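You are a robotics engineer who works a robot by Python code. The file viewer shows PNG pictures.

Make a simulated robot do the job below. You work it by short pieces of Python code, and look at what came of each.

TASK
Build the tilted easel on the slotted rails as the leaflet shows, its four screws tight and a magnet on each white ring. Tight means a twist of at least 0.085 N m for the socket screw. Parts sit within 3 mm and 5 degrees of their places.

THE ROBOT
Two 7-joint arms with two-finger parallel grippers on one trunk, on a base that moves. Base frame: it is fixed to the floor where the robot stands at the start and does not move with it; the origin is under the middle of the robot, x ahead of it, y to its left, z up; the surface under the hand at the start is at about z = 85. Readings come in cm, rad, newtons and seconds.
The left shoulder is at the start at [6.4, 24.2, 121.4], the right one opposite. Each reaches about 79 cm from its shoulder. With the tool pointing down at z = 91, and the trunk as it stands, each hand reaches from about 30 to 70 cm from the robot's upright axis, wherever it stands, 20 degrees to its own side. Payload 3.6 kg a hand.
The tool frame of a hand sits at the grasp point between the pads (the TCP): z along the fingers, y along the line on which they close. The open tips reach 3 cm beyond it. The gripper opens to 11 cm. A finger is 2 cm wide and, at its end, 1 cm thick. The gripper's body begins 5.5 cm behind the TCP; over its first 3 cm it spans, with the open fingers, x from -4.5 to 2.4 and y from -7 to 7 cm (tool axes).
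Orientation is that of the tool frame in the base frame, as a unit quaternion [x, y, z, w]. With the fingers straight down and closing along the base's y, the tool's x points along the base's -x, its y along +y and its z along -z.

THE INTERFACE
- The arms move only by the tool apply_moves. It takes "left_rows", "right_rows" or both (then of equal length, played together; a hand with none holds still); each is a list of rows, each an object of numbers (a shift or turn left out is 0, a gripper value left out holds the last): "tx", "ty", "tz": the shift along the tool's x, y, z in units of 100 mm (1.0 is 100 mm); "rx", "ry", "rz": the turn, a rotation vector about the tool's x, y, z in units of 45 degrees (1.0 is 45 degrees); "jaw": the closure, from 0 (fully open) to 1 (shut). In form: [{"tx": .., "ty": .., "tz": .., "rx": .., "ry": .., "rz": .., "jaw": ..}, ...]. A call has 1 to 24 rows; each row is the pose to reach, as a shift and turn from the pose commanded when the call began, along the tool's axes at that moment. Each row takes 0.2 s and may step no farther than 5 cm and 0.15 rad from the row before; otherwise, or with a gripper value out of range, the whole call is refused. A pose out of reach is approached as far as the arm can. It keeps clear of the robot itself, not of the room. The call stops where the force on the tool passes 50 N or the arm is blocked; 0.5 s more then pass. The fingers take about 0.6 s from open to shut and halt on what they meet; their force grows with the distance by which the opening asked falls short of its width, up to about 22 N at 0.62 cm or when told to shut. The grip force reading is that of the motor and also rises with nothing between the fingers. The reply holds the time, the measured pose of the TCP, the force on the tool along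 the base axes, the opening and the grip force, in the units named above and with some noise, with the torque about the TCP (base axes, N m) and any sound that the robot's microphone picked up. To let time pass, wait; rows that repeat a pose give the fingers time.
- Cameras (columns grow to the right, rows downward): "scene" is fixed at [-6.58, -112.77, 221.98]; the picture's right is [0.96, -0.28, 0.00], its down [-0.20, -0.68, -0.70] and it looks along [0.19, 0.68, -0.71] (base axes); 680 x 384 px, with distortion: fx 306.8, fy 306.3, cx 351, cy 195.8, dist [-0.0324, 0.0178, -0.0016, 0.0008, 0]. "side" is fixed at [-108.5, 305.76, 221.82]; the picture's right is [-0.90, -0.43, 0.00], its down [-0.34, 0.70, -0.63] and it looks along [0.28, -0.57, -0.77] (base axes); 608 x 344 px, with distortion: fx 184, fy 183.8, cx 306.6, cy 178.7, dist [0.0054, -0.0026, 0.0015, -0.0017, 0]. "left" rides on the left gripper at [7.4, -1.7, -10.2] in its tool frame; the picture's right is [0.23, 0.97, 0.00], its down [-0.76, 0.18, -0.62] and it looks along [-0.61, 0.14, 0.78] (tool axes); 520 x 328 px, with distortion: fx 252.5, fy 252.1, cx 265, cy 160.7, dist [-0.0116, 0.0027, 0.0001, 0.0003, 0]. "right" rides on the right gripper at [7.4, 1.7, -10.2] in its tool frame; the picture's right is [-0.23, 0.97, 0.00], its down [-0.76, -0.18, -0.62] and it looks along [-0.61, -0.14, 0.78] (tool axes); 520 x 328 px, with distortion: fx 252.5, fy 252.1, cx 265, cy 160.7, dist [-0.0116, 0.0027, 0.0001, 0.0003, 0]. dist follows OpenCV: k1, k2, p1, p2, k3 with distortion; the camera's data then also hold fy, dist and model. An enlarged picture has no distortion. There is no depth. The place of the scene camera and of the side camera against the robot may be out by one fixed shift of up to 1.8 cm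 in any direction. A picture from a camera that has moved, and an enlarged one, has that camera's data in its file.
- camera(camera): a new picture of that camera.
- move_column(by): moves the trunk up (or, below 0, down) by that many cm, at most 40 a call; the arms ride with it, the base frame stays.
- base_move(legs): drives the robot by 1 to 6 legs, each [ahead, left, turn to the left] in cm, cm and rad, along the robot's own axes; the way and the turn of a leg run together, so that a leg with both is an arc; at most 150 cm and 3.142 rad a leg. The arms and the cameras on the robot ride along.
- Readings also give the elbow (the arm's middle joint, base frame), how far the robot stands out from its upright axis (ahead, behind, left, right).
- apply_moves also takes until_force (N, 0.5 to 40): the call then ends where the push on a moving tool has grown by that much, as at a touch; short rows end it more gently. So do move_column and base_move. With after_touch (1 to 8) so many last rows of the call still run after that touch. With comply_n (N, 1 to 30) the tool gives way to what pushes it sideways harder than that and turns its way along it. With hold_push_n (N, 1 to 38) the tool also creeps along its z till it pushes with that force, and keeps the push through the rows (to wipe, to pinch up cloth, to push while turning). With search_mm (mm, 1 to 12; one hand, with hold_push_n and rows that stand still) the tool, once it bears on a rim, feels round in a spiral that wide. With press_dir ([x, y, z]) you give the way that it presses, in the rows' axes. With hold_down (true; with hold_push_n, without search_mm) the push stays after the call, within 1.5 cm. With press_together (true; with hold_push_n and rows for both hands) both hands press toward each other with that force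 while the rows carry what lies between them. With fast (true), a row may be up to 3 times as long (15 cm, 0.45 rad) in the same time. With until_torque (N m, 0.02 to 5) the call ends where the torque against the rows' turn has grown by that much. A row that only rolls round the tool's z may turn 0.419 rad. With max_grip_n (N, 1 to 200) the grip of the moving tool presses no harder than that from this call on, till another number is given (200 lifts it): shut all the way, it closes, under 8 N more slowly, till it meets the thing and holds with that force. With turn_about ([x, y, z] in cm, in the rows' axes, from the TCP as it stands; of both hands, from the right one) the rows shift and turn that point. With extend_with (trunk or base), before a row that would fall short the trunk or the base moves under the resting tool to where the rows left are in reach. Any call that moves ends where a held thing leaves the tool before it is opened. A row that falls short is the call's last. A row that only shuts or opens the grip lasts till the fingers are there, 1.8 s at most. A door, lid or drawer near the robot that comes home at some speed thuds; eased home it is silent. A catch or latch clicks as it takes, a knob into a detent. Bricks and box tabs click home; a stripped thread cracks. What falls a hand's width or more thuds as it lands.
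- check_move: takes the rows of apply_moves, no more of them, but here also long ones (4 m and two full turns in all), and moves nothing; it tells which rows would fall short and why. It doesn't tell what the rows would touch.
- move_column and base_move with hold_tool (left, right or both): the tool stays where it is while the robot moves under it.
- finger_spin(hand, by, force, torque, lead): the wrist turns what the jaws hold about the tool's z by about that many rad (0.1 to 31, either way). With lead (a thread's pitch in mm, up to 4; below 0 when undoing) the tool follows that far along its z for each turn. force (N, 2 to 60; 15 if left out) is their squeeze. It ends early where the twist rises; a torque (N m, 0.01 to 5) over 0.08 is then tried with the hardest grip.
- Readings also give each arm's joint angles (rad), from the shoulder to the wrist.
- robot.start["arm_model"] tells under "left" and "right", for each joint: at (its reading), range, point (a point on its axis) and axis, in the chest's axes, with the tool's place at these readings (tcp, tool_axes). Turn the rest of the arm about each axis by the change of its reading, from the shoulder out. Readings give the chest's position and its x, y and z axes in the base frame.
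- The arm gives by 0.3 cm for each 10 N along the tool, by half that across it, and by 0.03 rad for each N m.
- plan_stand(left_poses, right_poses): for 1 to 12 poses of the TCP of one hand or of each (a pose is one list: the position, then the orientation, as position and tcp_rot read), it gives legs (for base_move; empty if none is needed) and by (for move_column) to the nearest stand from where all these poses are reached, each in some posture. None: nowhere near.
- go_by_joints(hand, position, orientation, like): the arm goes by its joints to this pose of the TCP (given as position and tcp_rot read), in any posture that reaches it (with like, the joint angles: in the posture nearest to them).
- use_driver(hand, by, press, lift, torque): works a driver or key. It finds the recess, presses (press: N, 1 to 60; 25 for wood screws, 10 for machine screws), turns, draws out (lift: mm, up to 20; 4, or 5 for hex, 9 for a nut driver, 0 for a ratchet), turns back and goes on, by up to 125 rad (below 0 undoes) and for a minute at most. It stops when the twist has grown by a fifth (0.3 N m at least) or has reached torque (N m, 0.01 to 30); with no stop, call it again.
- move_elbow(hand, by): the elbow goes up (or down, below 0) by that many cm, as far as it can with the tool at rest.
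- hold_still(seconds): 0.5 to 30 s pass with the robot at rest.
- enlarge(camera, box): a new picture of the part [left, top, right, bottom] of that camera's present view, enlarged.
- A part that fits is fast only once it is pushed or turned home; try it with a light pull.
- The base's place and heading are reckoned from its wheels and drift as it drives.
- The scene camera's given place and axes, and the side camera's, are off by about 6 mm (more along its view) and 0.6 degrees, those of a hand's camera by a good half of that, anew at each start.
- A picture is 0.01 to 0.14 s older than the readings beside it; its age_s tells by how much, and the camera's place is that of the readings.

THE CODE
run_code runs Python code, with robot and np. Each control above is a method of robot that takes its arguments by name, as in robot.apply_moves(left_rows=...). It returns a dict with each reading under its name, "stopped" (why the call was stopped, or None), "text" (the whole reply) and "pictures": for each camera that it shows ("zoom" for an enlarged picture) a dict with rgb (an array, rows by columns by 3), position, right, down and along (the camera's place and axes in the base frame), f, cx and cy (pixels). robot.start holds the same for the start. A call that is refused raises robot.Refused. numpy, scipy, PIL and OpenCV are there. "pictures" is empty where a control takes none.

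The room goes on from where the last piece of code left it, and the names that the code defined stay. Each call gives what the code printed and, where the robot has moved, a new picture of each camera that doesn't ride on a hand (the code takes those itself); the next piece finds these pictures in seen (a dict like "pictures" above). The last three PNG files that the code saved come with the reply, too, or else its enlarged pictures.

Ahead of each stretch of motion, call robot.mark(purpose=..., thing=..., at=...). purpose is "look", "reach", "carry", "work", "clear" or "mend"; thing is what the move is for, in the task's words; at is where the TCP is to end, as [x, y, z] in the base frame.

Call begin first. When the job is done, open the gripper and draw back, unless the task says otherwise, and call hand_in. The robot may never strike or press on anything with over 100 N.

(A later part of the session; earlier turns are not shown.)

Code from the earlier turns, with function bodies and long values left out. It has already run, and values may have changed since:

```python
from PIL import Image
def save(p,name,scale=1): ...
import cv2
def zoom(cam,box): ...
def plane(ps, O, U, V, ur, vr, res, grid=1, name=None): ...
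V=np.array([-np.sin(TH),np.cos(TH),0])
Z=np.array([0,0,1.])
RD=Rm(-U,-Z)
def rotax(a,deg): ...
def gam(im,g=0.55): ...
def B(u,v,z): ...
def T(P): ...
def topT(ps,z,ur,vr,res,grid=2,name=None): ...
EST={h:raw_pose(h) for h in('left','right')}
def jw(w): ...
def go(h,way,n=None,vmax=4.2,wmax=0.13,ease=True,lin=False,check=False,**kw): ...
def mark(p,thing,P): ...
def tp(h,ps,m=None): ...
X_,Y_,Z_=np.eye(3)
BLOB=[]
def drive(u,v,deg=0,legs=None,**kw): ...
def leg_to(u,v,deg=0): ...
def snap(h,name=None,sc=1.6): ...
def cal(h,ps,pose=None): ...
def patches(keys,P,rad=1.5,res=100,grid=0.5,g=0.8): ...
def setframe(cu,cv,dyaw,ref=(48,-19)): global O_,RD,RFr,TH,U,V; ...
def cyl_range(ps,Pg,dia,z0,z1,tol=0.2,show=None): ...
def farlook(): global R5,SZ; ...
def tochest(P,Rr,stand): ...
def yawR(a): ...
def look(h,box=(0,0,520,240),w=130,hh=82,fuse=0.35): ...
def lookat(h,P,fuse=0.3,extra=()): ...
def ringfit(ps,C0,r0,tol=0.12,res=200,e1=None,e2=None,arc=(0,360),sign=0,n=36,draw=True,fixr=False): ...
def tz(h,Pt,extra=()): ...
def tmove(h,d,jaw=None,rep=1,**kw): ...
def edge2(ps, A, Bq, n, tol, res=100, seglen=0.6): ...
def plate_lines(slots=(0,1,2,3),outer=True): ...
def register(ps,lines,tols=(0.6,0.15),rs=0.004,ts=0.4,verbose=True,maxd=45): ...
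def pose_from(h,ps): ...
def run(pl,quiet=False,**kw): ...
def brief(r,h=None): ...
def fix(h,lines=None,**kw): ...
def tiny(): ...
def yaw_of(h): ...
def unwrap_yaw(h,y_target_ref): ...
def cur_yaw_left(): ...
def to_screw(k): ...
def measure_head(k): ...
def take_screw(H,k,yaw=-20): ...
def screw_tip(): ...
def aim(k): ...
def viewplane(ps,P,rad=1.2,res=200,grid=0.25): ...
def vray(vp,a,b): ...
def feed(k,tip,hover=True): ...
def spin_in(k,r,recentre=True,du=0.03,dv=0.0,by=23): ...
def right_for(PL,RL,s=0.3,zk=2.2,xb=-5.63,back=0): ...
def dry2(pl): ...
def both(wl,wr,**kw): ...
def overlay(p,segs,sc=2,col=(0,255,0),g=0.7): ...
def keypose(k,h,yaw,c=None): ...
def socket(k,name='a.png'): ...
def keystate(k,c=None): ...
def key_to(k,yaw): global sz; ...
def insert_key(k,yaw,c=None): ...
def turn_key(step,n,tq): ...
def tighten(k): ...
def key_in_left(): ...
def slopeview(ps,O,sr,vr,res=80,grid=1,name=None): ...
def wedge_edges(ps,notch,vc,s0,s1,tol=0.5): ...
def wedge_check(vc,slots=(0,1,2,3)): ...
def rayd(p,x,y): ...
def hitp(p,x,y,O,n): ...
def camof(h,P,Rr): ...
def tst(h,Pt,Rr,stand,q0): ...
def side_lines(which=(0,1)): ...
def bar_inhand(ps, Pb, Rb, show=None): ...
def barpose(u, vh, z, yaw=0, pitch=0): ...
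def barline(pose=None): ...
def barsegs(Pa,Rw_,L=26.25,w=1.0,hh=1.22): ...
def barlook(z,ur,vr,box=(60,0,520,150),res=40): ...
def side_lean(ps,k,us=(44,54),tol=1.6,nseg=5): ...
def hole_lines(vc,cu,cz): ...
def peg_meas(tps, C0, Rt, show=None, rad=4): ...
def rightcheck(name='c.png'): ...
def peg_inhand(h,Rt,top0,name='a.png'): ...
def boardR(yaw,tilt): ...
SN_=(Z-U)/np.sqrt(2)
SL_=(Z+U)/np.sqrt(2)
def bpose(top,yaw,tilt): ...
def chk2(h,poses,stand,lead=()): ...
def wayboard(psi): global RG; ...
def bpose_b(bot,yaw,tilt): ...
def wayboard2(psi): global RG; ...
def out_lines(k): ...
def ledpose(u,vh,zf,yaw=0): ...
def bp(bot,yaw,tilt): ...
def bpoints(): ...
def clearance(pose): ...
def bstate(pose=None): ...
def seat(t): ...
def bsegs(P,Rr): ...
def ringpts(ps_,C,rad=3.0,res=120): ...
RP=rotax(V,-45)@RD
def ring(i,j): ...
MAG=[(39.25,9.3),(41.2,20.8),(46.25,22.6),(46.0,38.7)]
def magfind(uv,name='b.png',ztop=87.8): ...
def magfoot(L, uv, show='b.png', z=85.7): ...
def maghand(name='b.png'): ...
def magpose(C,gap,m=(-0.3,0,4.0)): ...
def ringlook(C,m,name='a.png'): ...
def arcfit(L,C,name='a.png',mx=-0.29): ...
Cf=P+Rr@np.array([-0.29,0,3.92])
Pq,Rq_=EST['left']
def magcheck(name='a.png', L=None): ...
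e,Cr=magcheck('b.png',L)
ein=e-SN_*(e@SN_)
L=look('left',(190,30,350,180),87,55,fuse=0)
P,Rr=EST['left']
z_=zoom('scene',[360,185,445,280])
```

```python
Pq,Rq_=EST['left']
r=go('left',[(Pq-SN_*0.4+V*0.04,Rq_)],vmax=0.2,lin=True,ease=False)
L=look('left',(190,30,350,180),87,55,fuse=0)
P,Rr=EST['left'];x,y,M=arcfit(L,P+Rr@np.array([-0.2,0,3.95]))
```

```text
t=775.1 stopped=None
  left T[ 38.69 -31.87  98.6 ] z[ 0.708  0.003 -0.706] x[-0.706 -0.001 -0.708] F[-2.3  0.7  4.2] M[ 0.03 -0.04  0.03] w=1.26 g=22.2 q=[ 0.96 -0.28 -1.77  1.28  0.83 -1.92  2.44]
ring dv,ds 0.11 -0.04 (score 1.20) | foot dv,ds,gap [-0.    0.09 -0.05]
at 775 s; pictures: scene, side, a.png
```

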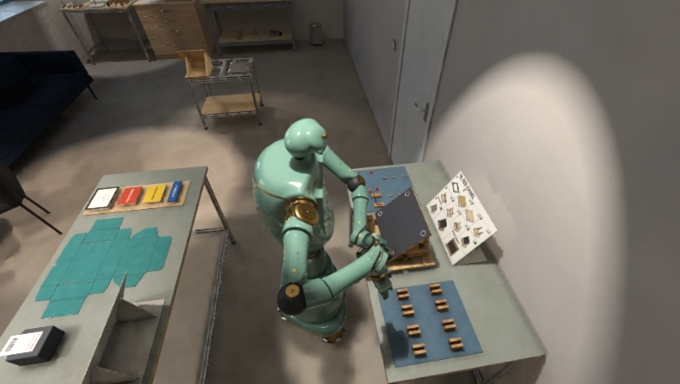

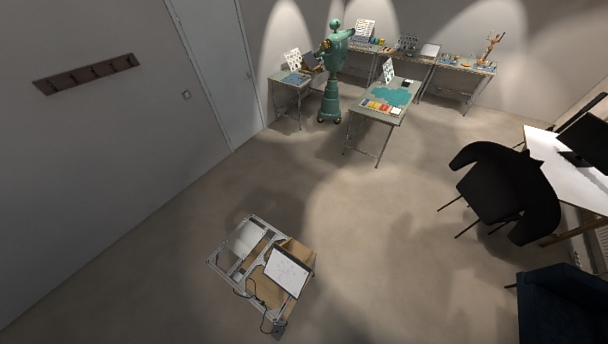

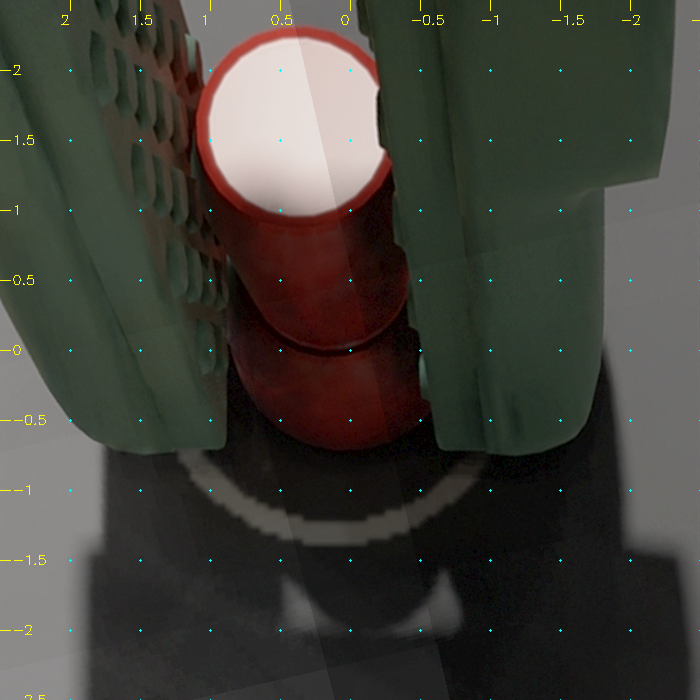

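```python
Pq,Rq_=EST['left']
mark('clear','first magnet',Pq+SN_*3.5)
r=run({'left':[(Pq,Rq_,jw(2.9))]})
e,Cr=magcheck('a.png')
```

```text
t=776.0 stopped=None
  left T[ 38.74 -31.92  98.57] z[ 0.704  0.002 -0.71 ] x[-0.71   0.001 -0.704] F[-0.6 -0.2  0.1] M[-0.02 -0.    0.  ] w=2.86 g=0.1 q=[ 0.96 -0.28 -1.76  1.27  0.83 -1.93  2.44]
  left_mean force: [-0.53, -0.08, 0.24]
ring r 1.265 depth(tool z) 4.02 | magnet off centre dv -0.13 ds -0.11 (top d 1.13)
at 776 s; pictures: scene, side, a.png
```

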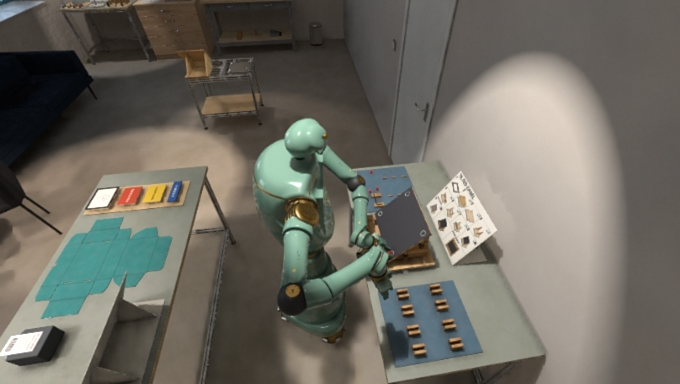

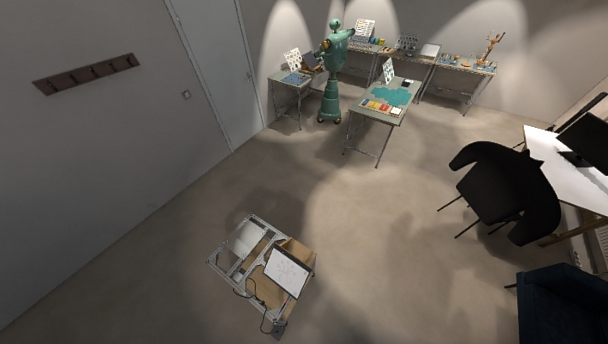

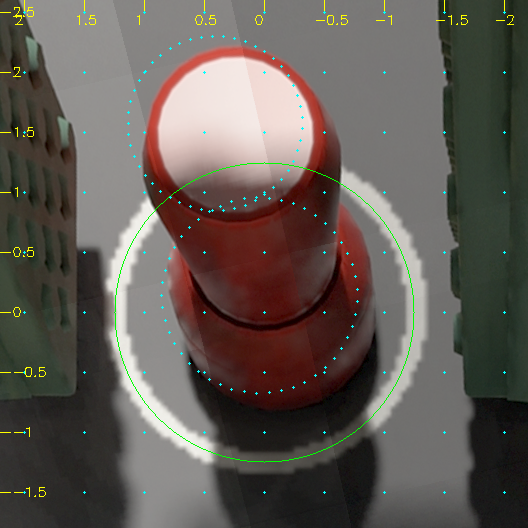

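```python
def magtop(uv,name='b.png'):
    L=look('left',(170,0,380,170),87,55,fuse=0.3);BLOB.clear()
    im=topT(L,87.8,(uv[0]-4,uv[0]+4),(uv[1]-4,uv[1]+4),60,0).astype(float);m=((im[...,0]>1.6*im[...,1])&(im[...,0]>25)).astype(np.uint8)
    m=cv2.morphologyEx(m,cv2.MORPH_CLOSE,np.ones((15,15),np.uint8));n,lab,st,cen=cv2.connectedComponentsWithStats(m)
    Image.fromarray(gam(topT(L,87.8,(uv[0]-3.5,uv[0]+3),(uv[1]-3.5,uv[1]+3.5),90,0.5),.7)).save(name)
    ks=[k for k in range(1,n) if st[k,4]>1500]
    if not ks: print('none');return None
    k=min(ks,key=lambda k:np.hypot(cen[k,0]-240,cen[k,1]-270));ys,xs=np.nonzero(lab==k);y0=ys.min();sel=ys<y0+8
    g=B(uv[0]+4-y0/60-0.6,uv[1]+4-xs[sel].mean()/60,87.8);c,d=ringfit(L,g,0.6,tol=0.12,arc=(-80,80),fixr=True)
    print('magnet',T(c).round(2),'tcp',T(EST['left'][0]).round(2));return T(c)[:2]
Pq,Rq_=EST['left']
mark('reach','second magnet',B(41.15,20.8,89.4))
way=[(Pq+SN_*3.3,RP,jw(2.9)),(magpose(ring(1,0)-V*4,4.5)[0],RP),(B(37.5,8,99.5),rotax(V,-20)@RD),(B(40.9,20,95),RD),(B(41.15,20.8,91.6),RD,jw(2.5))]
r=go('left',way,check=True)
c=magtop(MAG[1]);snap('left','a.png')
```

```text
NOT RUN: left hand would fall short: row 6 (row 6: the arm would meet the robot's body; short by 3.9 cm and 0.0 rad; another posture of the arm reaches the last pose; with extend_with the robot looks for a place from which the rows are in reach)
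none
at 776 s; pictures: scene, side, b.png, a.png
```

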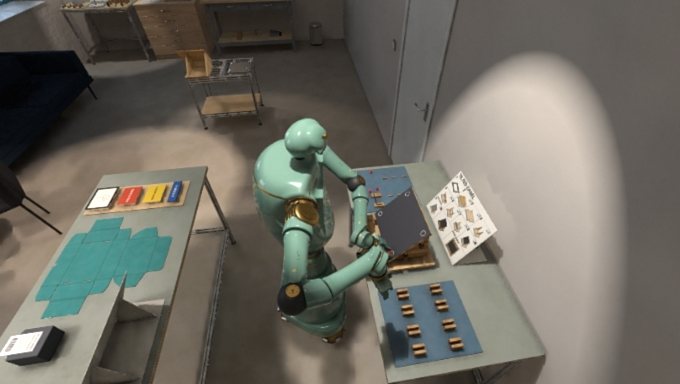

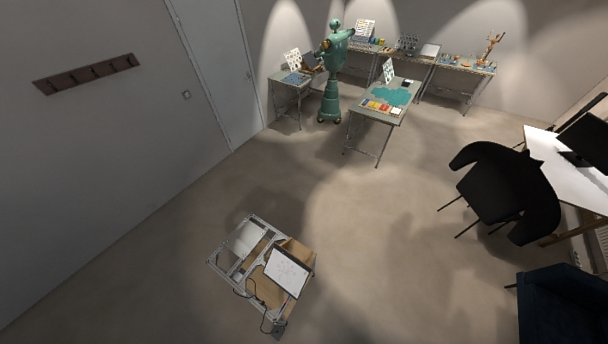

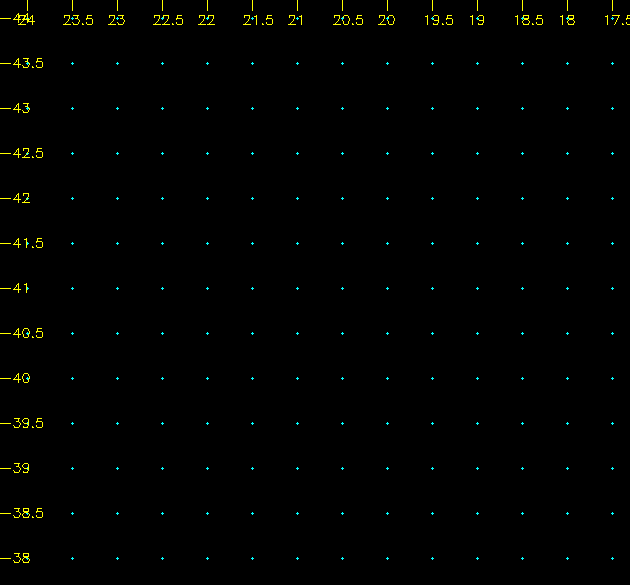

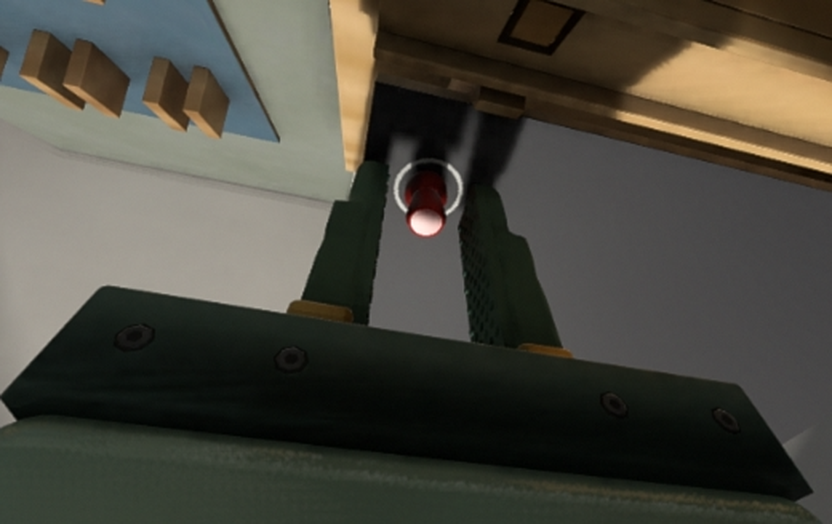

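```python
way=[(Pq+SN_*2.8,RP,jw(2.9)),(B(37,-22,101.5),rotax(V,-30)@RD),(B(38,-2,101),rotax(V,-15)@RD),(B(40.7,18.5,95.5),RD),(B(41.15,20.8,91.6),RD,jw(2.5))]
r=go('left',way,check=True)
if r: c=magtop(MAG[1]);snap('left','a.png')
```

```text
t=779.8 stopped=None
  left T[40.98 21.01 91.15] z[ 0.002 -0.004 -1.   ] x[-1.    -0.003 -0.002] F[ 0.5 -0.2  0.1] M[-0.01 -0.01  0.01] w=2.61 g=0.0 q=[ 0.75  1.09 -1.31  1.64  1.5  -1.3   1.04]
magnet [41.3 21.  87.8] tcp [41.01 20.91 91.21]
at 780 s; pictures: scene, side, b.png, a.png
```

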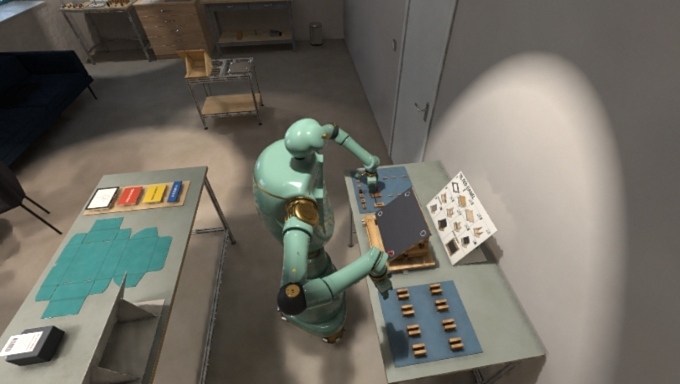

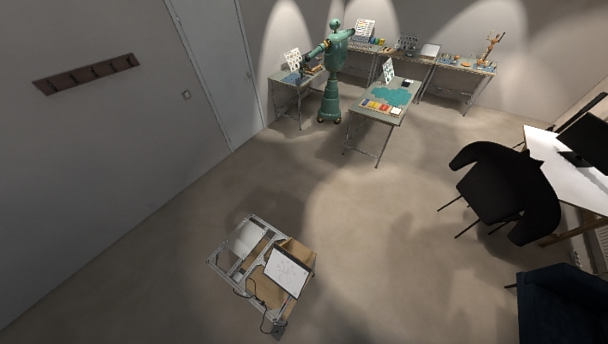

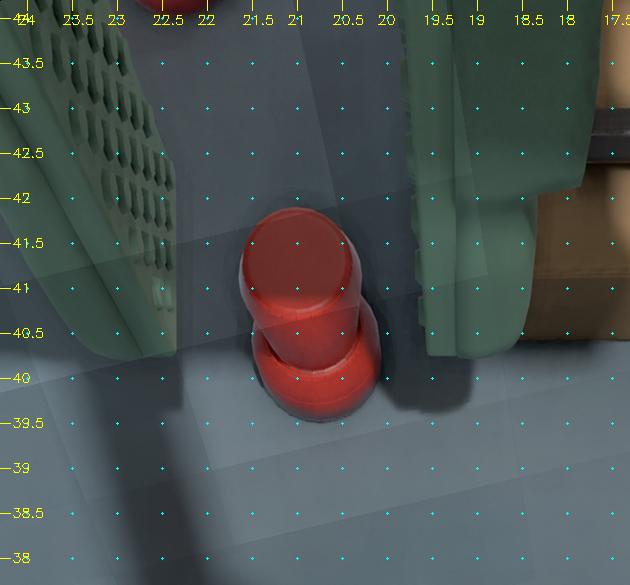

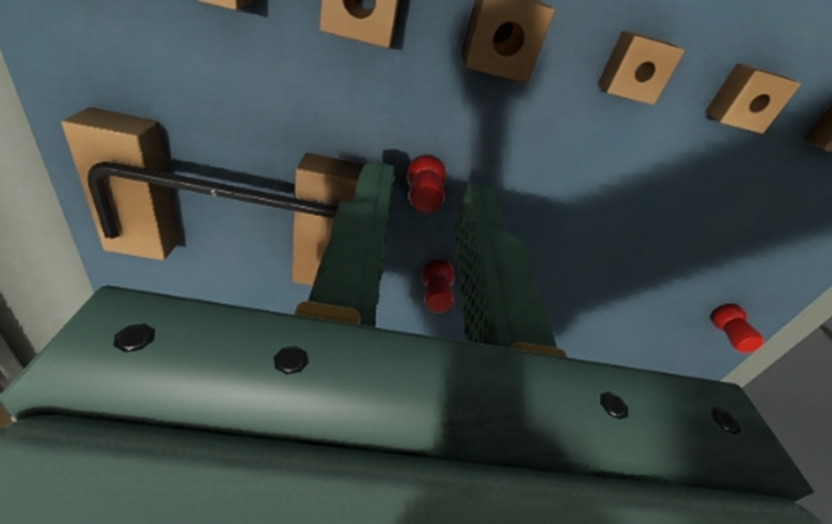

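```python
def pickmag(c,du=-0.1):
    r=go('left',[(B(c[0]+du,c[1],89.4),RD,jw(2.3))],vmax=0.9,until_force=4,quiet=True)
    if r['stopped']: print(r['stopped']);return None
    L,t=maghand('c.png');BLOB.clear();cc,d=ringfit(t,np.array([du,0,1.6]),0.6,tol=0.3,e1=X_,e2=Y_);print('top in hand',cc.round(2),round(d,3))
    if abs(cc[0])>0.6 or abs(cc[1])>0.4: return None
    Pg=EST['left'];r=run({'left':[(Pg[0],Pg[1],1.0)]});return Pg
def footinhand(L=None):
    L=L or look('left',(200,40,340,170),87,55,fuse=0.2);t=tp('left',L)
    im=plane(t,np.array([0,0,4.0]),Y_,X_,(-0.3,0.3),(-0.5,1.6),150,0).astype(float);red=(im[...,0]-im[...,1]).mean(1)/(im[...,0].mean(1)+10)
    k=np.nonzero(red>0.5*np.percentile(red,85))[0].max();rim=-0.5+k/150;print('foot rim x %.2f -> centre %.2f'%(rim,rim-0.7));return rim-0.7
OFF=V*0.18+SL_*0.4-SN_*0.2
Pg=pickmag(c)
if Pg is not None:
    C2=ring(1,0)+OFF;m=(-0.1,0,4.0)
    mark('carry','second magnet',magpose(C2,0,m)[0])
    way=[(Pg[0]+Z*4,RD),(B(39,11,98.5),rotax(V,-15)@RD),(magpose(C2+V*4,2.8,m)[0],rotax(V,-40)@RD),magpose(C2,0.7,m)]
    r=go('left',way,vmax=3.6,check=True)
    if r:
        L=look('left',(190,30,350,180),87,55,fuse=0.3);mx=footinhand(L);x,y,M=arcfit(L,C2,mx=mx)
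```

```text
top in hand [ 0.11 -0.02  1.6 ] 1.184
t=781.6 stopped=None
  left T[41.22 21.09 89.49] z[ 0.002 -0.004 -1.   ] x[-1.    -0.003 -0.002] F[0.3 0.6 0.4] M[-0.    0.01 -0.01] w=1.26 g=21.8 q=[ 0.74  1.06 -1.31  1.58  1.48 -1.26  1.01]
  left_mean force: [-0.15, -0.06, 0.29]
t=784.2 stopped=None
  left T[38.36 -5.98 99.2 ] z[ 0.707 -0.003 -0.707] x[-0.707  0.005 -0.707] F[-0.3  0.5 -0.5] M[ 0.01 -0.01 -0.01] w=1.26 g=21.7 q=[ 0.65  0.59 -1.47  2.15  0.52 -1.95  2.18]
foot rim x 0.79 -> centre 0.09
ring dv,ds 0.15 -0.16 (score 1.20) | foot dv,ds,gap [-0.09 -0.1   0.66]
at 784 s; pictures: scene, side, c.png, a.png
```

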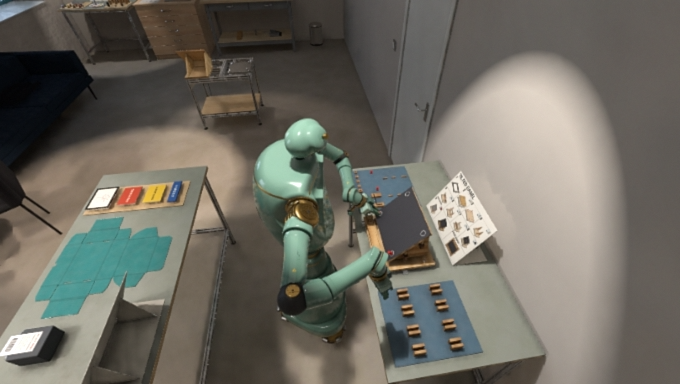

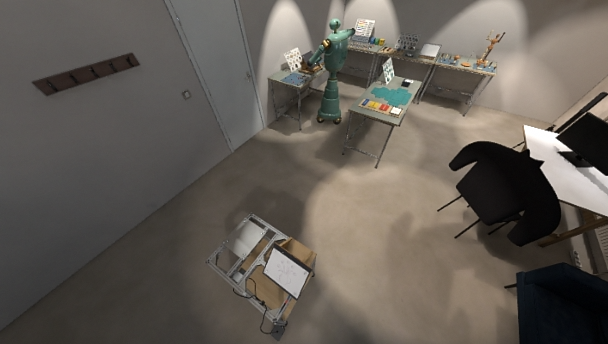

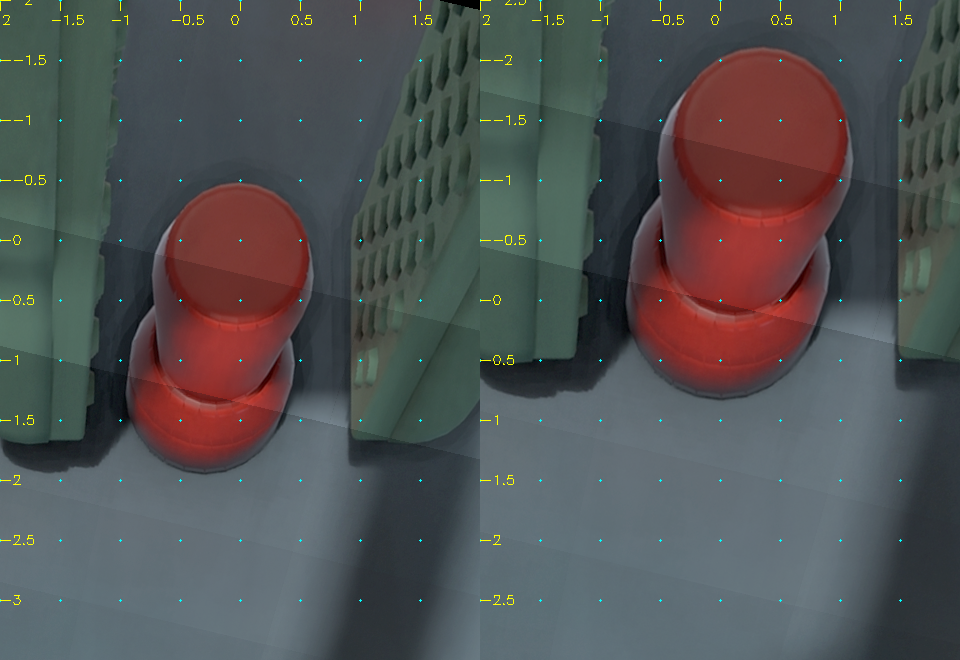

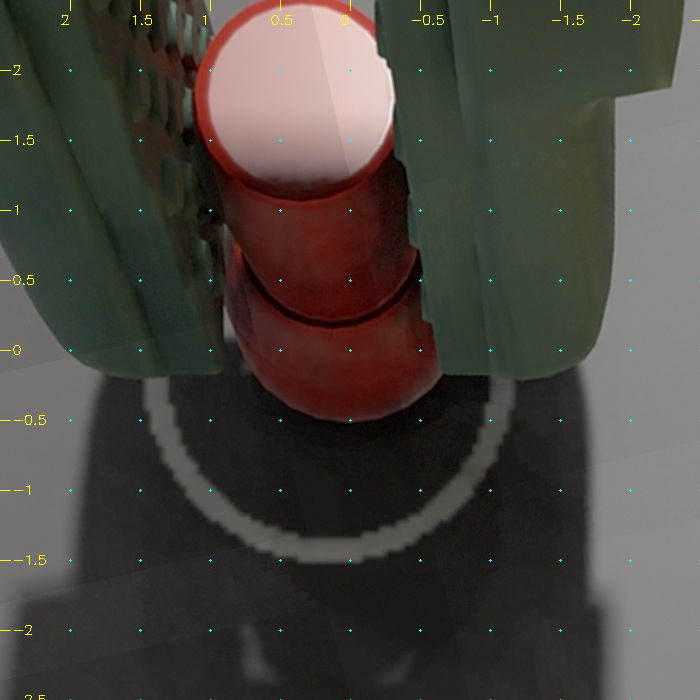

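```python
def setmag(x,y,M,mx,press=0.25,bias=0.05):
    Pq,Rq_=EST['left'];dv=x-M@V;ds=y-M@SL_+bias;g=M@SN_
    assert abs(dv)<0.8 and abs(ds)<0.8 and 0.1<g<1.5
    d=V*dv+SL_*ds
    r=go('left',[(Pq+d-SN_*min(0.2,g*0.3),Rq_),(Pq+d-SN_*(g+press),Rq_)],vmax=0.22,lin=True,ease=False)
    print('normal force %.1f'%(np.array(r['left_wrist_force'])@SN_))
    L=look('left',(190,30,350,180),87,55,fuse=0);m2=footinhand(L);P,Rr=EST['left']
    return arcfit(L,P+Rr@np.array([m2,0,4.0]),mx=m2)
x,y,M=setmag(x,y,M,mx)
```

```text
t=785.5 stopped=None
  left T[38.87 -5.82 99.08] z[ 0.709 -0.005 -0.706] x[-0.706  0.004 -0.709] F[-4.9  0.8  5.6] M[-0.01 -0.03  0.04] w=1.26 g=22.5 q=[ 0.66  0.6  -1.48  2.13  0.5  -1.91  2.17]
normal force 7.4
foot rim x 0.78 -> centre 0.08
ring dv,ds 0.07 -0.21 (score 1.20) | foot dv,ds,gap [0. 0. 0.]
at 786 s; pictures: scene, side, a.png
```

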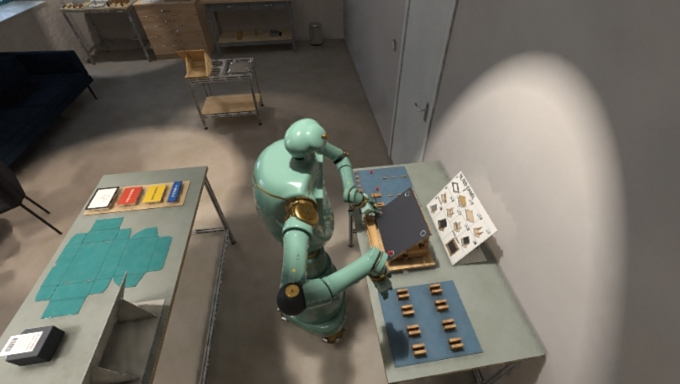

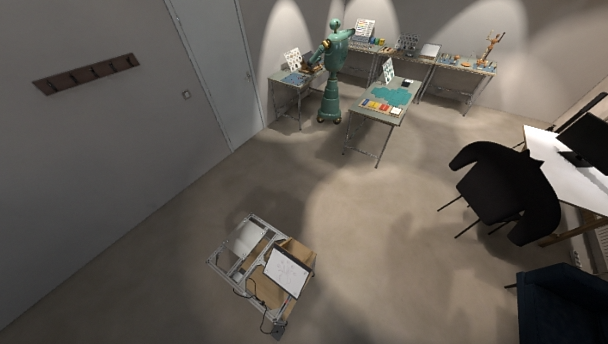

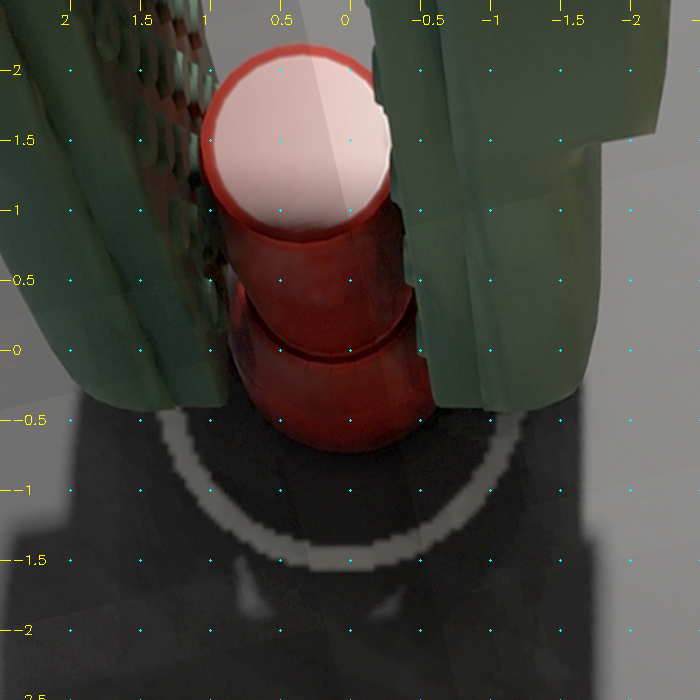

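```python
Pq,Rq_=EST['left']
mark('clear','second magnet',Pq+SN_*3.5)
r=run({'left':[(Pq,Rq_,jw(2.9))]})
e,Cr=magcheck('a.png')
```

```text
t=787.0 stopped=None
  left T[38.82 -5.85 99.07] z[ 0.709 -0.003 -0.706] x[-0.706  0.003 -0.709] F[0.3 0.  0. ] M[ 0.02 -0.02 -0.01] w=2.95 g=0.1 q=[ 0.66  0.6  -1.47  2.13  0.5  -1.92  2.17]
  left_mean force: [-0.24, 0.43, 0.52]
ring r 1.244 depth(tool z) 4.13 | magnet off centre dv -0.11 ds 0.11 (top d 1.12)
at 787 s; pictures: scene, side, a.png
```

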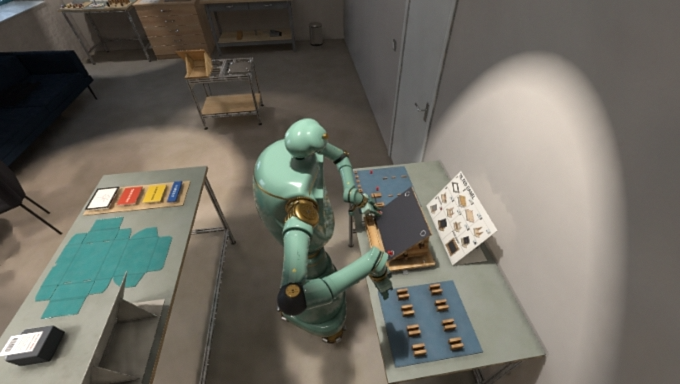

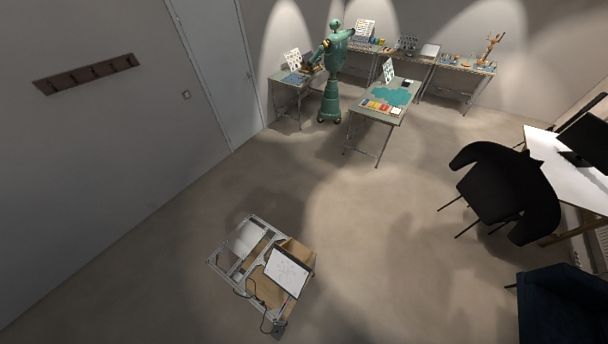

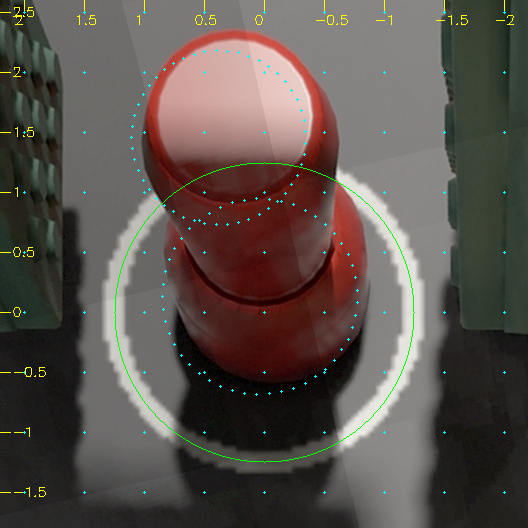

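```python
print(MAG, OFF, EST['left'])
print([T(ring(i,j)) for i in (-1,1) for j in (0,1)])
```

```text
[(39.25, 9.3), (41.2, 20.8), (46.25, 22.6), (46.0, 38.7)] [0.44238991 0.12919431 0.14142136] (array([ 37.94283228, -10.5042336 ,  98.69135558]), array([[-0.70142709,  0.12154702,  0.70230076],
       [ 0.08639347,  0.99258543, -0.08550052],
       [-0.70748583,  0.00070182, -0.70672718]]))
[array([ 41.14099026, -31.95      ,  95.81804653]), array([ 54.5760191 , -31.95      , 109.25307538]), array([41.14099026, -6.05      , 95.81804653]), array([ 54.5760191 ,  -6.05      , 109.25307538])]
at 787 s; pictures: none, as the robot has not moved
```

```python
print(np.abs(rotax(V,-45)@RD-RP).max())
Pq,Rq_=EST['left']
u,v=MAG[2][0],MAG[2][1]+0.1
way=[(Pq+SN_*2.8,RP,jw(2.9)),(B(37.5,2.5,102),rotax(V,-32)@RD),(B(42,15,100.5),rotax(V,-12)@RD),(B(u-0.1,v,95.5),RD),(B(u-0.1,v,91.8),RD,jw(2.5))]
mark('reach','third magnet',B(u,v,89.4))
r=go('left',way,vmax=3.2,check=True)
if r is not None:
    print(r['stopped'])
    c=magtop((u,v))
```

```text
0.0
t=790.4 stopped=None
  left T[46.07 22.77 91.77] z[-0.002  0.002 -1.   ] x[-1.     0.001  0.002] F[-1.  -0.1 -0.5] M[-0.   -0.05  0.01] w=2.52 g=0.0 q=[ 0.81  1.   -1.24  1.41  1.59 -1.37  0.89]
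None
magnet [46.51 22.8  87.8 ] tcp [46.08 22.71 91.78]
at 790 s; pictures: scene, side, b.png
```

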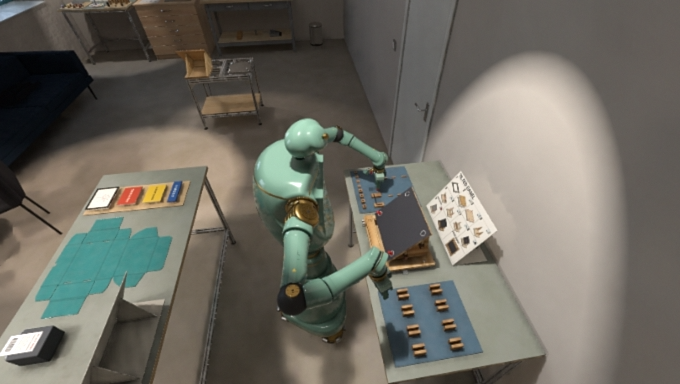

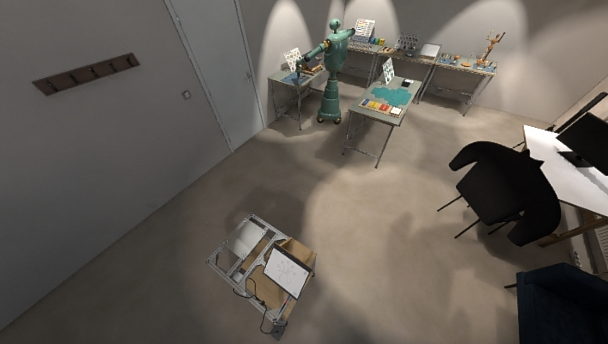

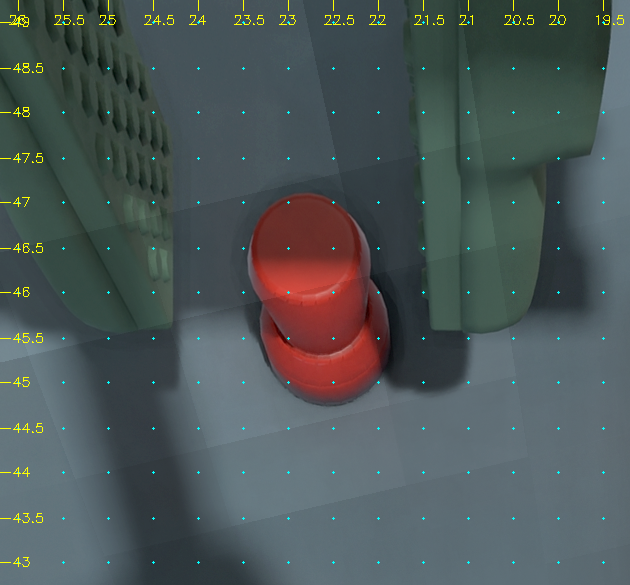

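```python
Pg=pickmag(c)
print(Pg is not None)
snap('left','a.png')
```

```text
top in hand [-0.09  0.04  1.6 ] 1.149
t=792.5 stopped=None
  left T[46.54 22.85 89.34] z[-0.004 -0.    -1.   ] x[-1.    -0.005  0.004] F[ 0.  -0.2  0.1] M[0.   0.   0.02] w=1.27 g=21.5 q=[ 0.78  0.94 -1.24  1.31  1.57 -1.32  0.84]
  left_mean force: [0.03, 0.31, 0.19]
True
at 793 s; pictures: scene, side, c.png, a.png
```

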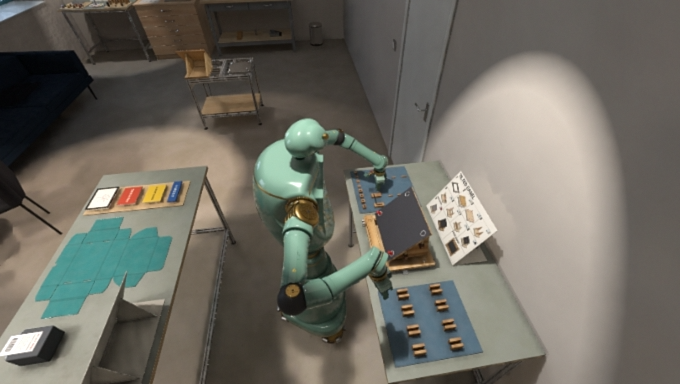

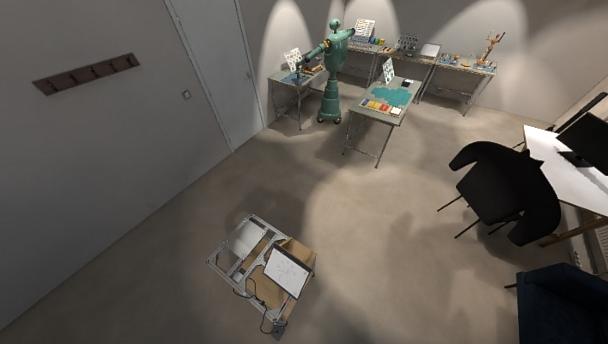

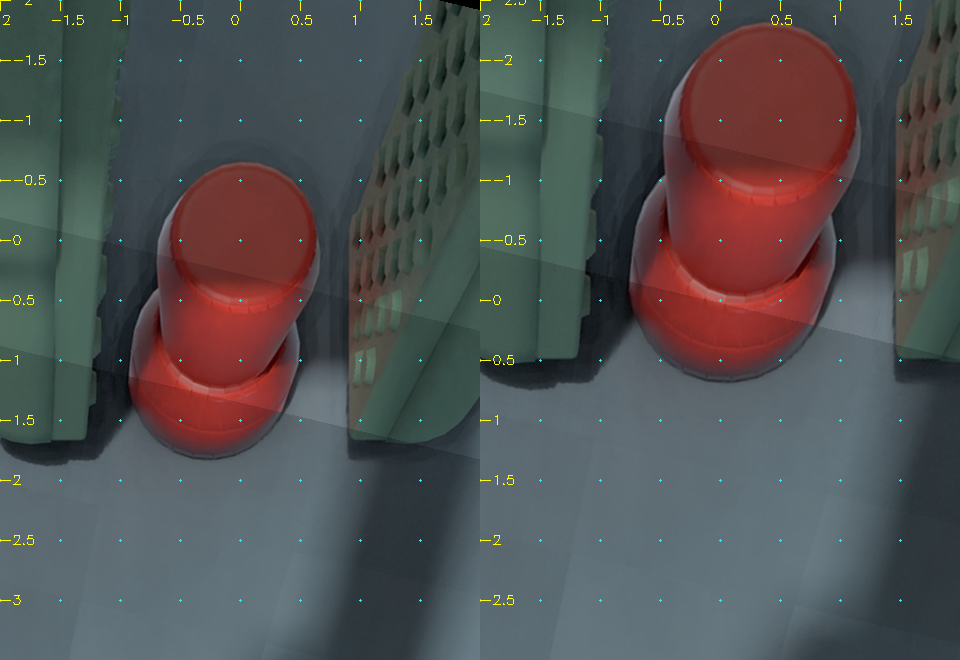

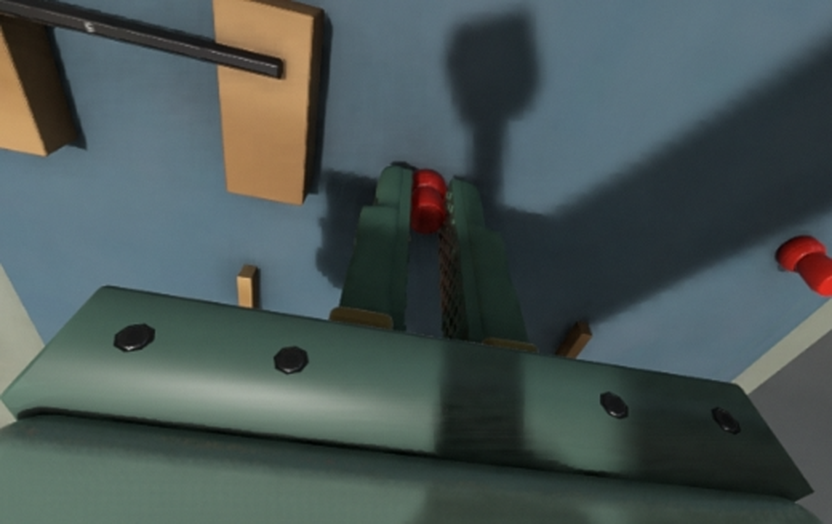

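```python
C=ring(-1,1)+OFF;m=(-0.1,0,4.0)
way=[(Pg[0]+Z*4,RD),(B(46.6,17,105.5),rotax(V,-12)@RD),(B(47.3,5,114),rotax(V,-30)@RD),(B(48.6,-12,115.8),rotax(V,-43)@RD),magpose(C+V*4,3.0,m),magpose(C,1.0,m)]
mark('carry','third magnet',magpose(C,0,m)[0])
r=go('left',way,vmax=3.6,check=True)
if r is not None:
    L=look('left',(190,30,350,180),87,55,fuse=0.3);mx=footinhand(L);x,y,M=arcfit(L,C,mx=mx)
    snap('left','b.png')
```

```text
t=797.3 stopped=None
  left T[ 51.28 -31.48 112.94] z[ 0.707  0.    -0.707] x[-0.707 -0.004 -0.707] F[-0.1  0.1  0.8] M[-0.02 -0.    0.01] w=1.26 g=22.1 q=[ 1.25 -0.24 -1.46  1.2   0.99 -1.88  2.09]
foot rim x 0.69 -> centre -0.01
ring dv,ds 0.16 -0.09 (score 1.20) | foot dv,ds,gap [ 0.2  -0.08  1.1 ]
at 797 s; pictures: scene, side, a.png, b.png
```

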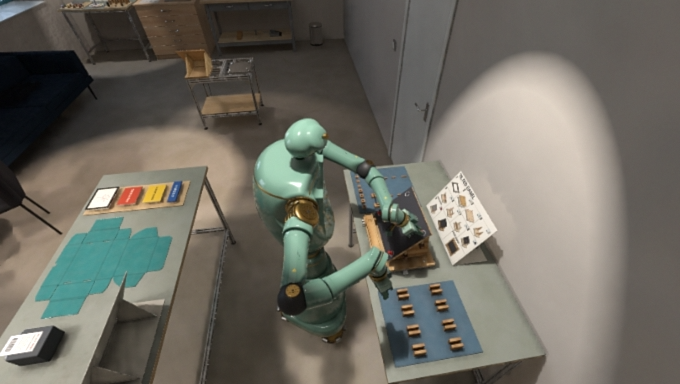

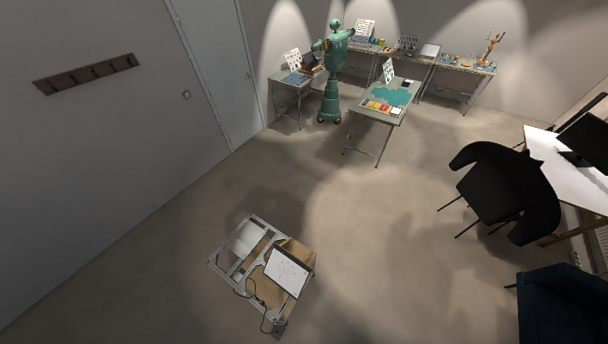

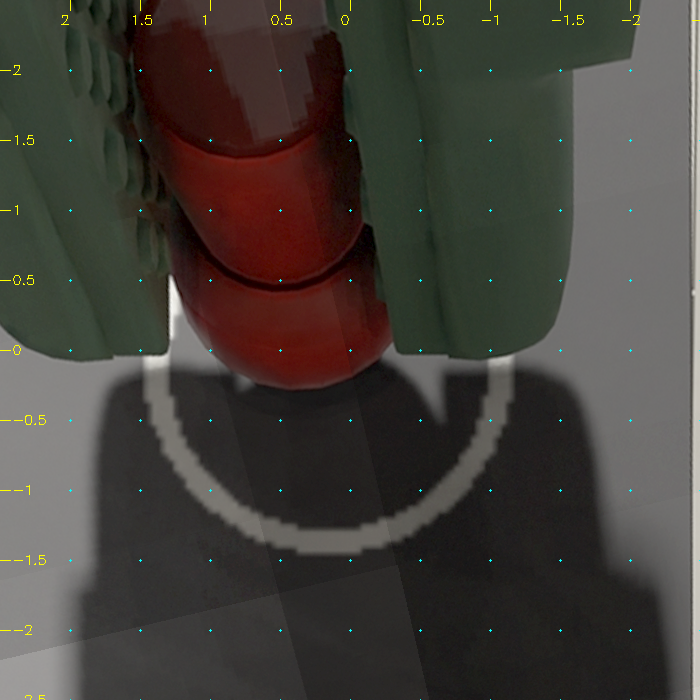

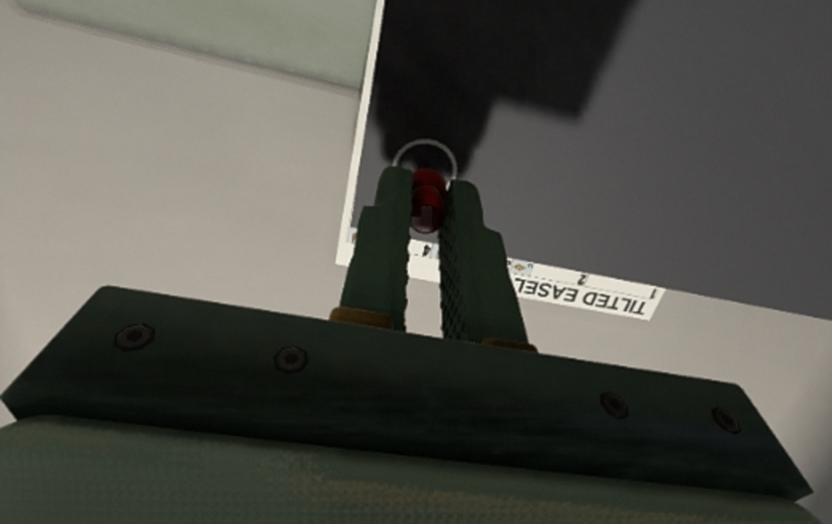

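```python
x,y,M=setmag(x+0.08,y,M,mx,press=0.1,bias=0.0)
save(zoom('scene',[360,185,445,280]),'b.png')
```

```text
t=799.0 stopped=None
  left T[ 52.2  -31.69 112.07] z[ 0.709  0.001 -0.706] x[-0.706 -0.004 -0.709] F[-3.2  1.4  3.3] M[ 0.03 -0.02  0.01] w=1.26 g=21.8 q=[ 1.25 -0.25 -1.48  1.14  0.96 -1.81  2.05]
normal force 4.6
foot rim x 0.68 -> centre -0.02
ring dv,ds 0.03 0.02 (score 1.20) | foot dv,ds,gap [0. 0. 0.]
at 799 s; pictures: scene, side, a.png, b.png
```

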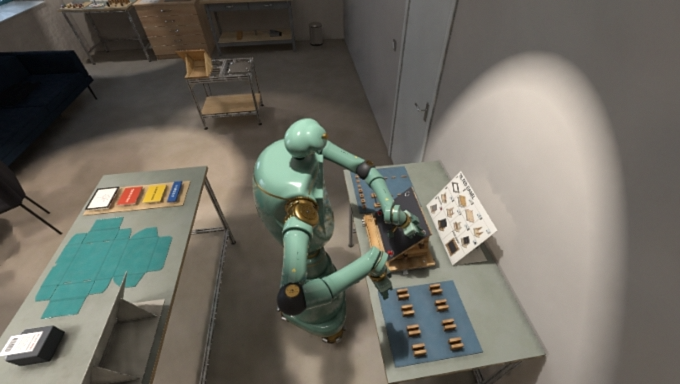

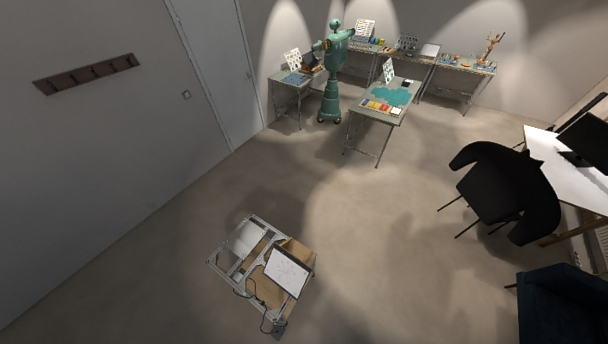

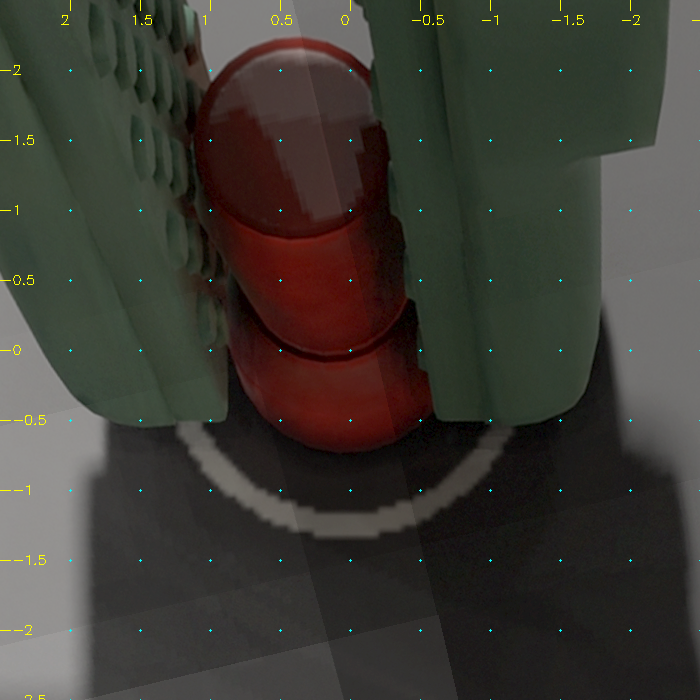

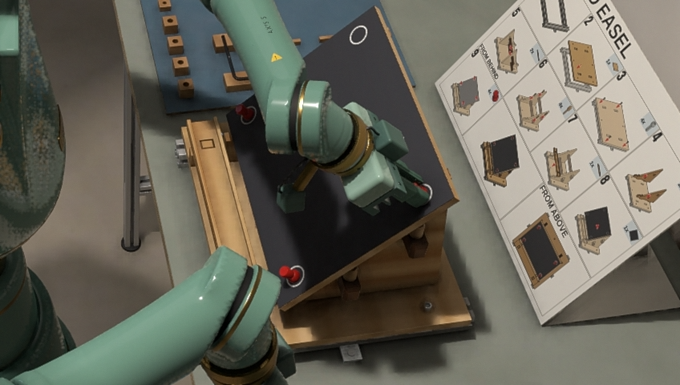

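```python
Pq,Rq_=EST['left']
mark('clear','third magnet',Pq+SN_*2.8)
r=run({'left':[(Pq,Rq_,jw(2.9))]})
e,Cr=magcheck('a.png')
print(T(Cr)-T(ring(-1,1)))
```

```text
t=799.9 stopped=None
  left T[ 52.28 -31.7  112.1 ] z[ 0.707  0.    -0.707] x[-0.707 -0.004 -0.707] F[ 0.1  0.  -0.5] M[-0.03 -0.   -0.03] w=2.96 g=0.0 q=[ 1.25 -0.25 -1.48  1.14  0.96 -1.81  2.05]
  left_mean force: [-0.07, -0.12, 0.28]
ring r 1.273 depth(tool z) 3.97 | magnet off centre dv -0.06 ds -0.17 (top d 1.21)
[0.47271787 0.49485325 0.07555708]
at 800 s; pictures: scene, side, a.png
```

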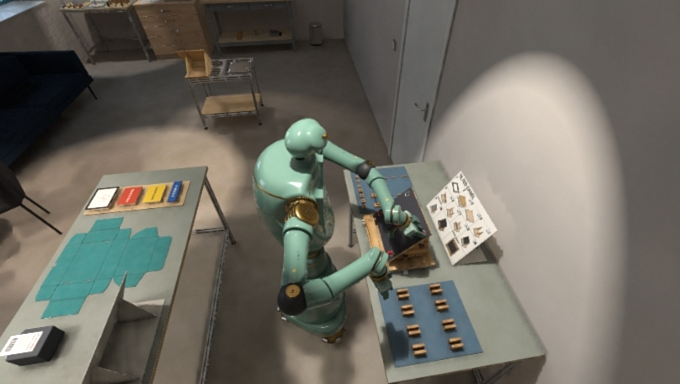

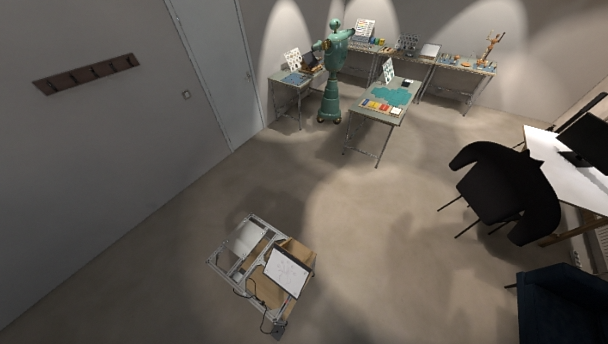

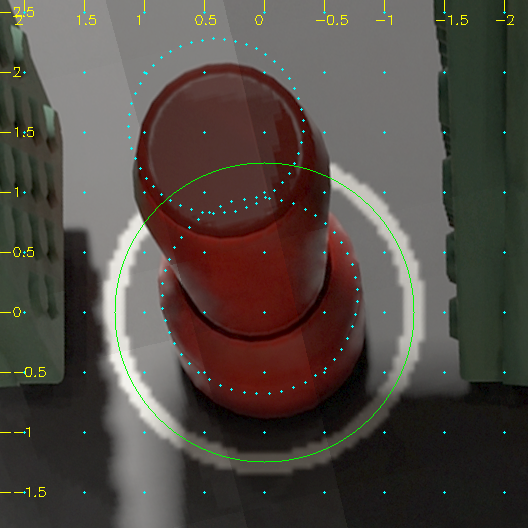

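```python
r=robot.hold_still(seconds=2.0)
e,Cr=magcheck('a.png')
```

```text
ring r 1.270 depth(tool z) 3.99 | magnet off centre dv -0.07 ds -0.17 (top d 1.21)
at 802 s; pictures: scene, side, a.png
```

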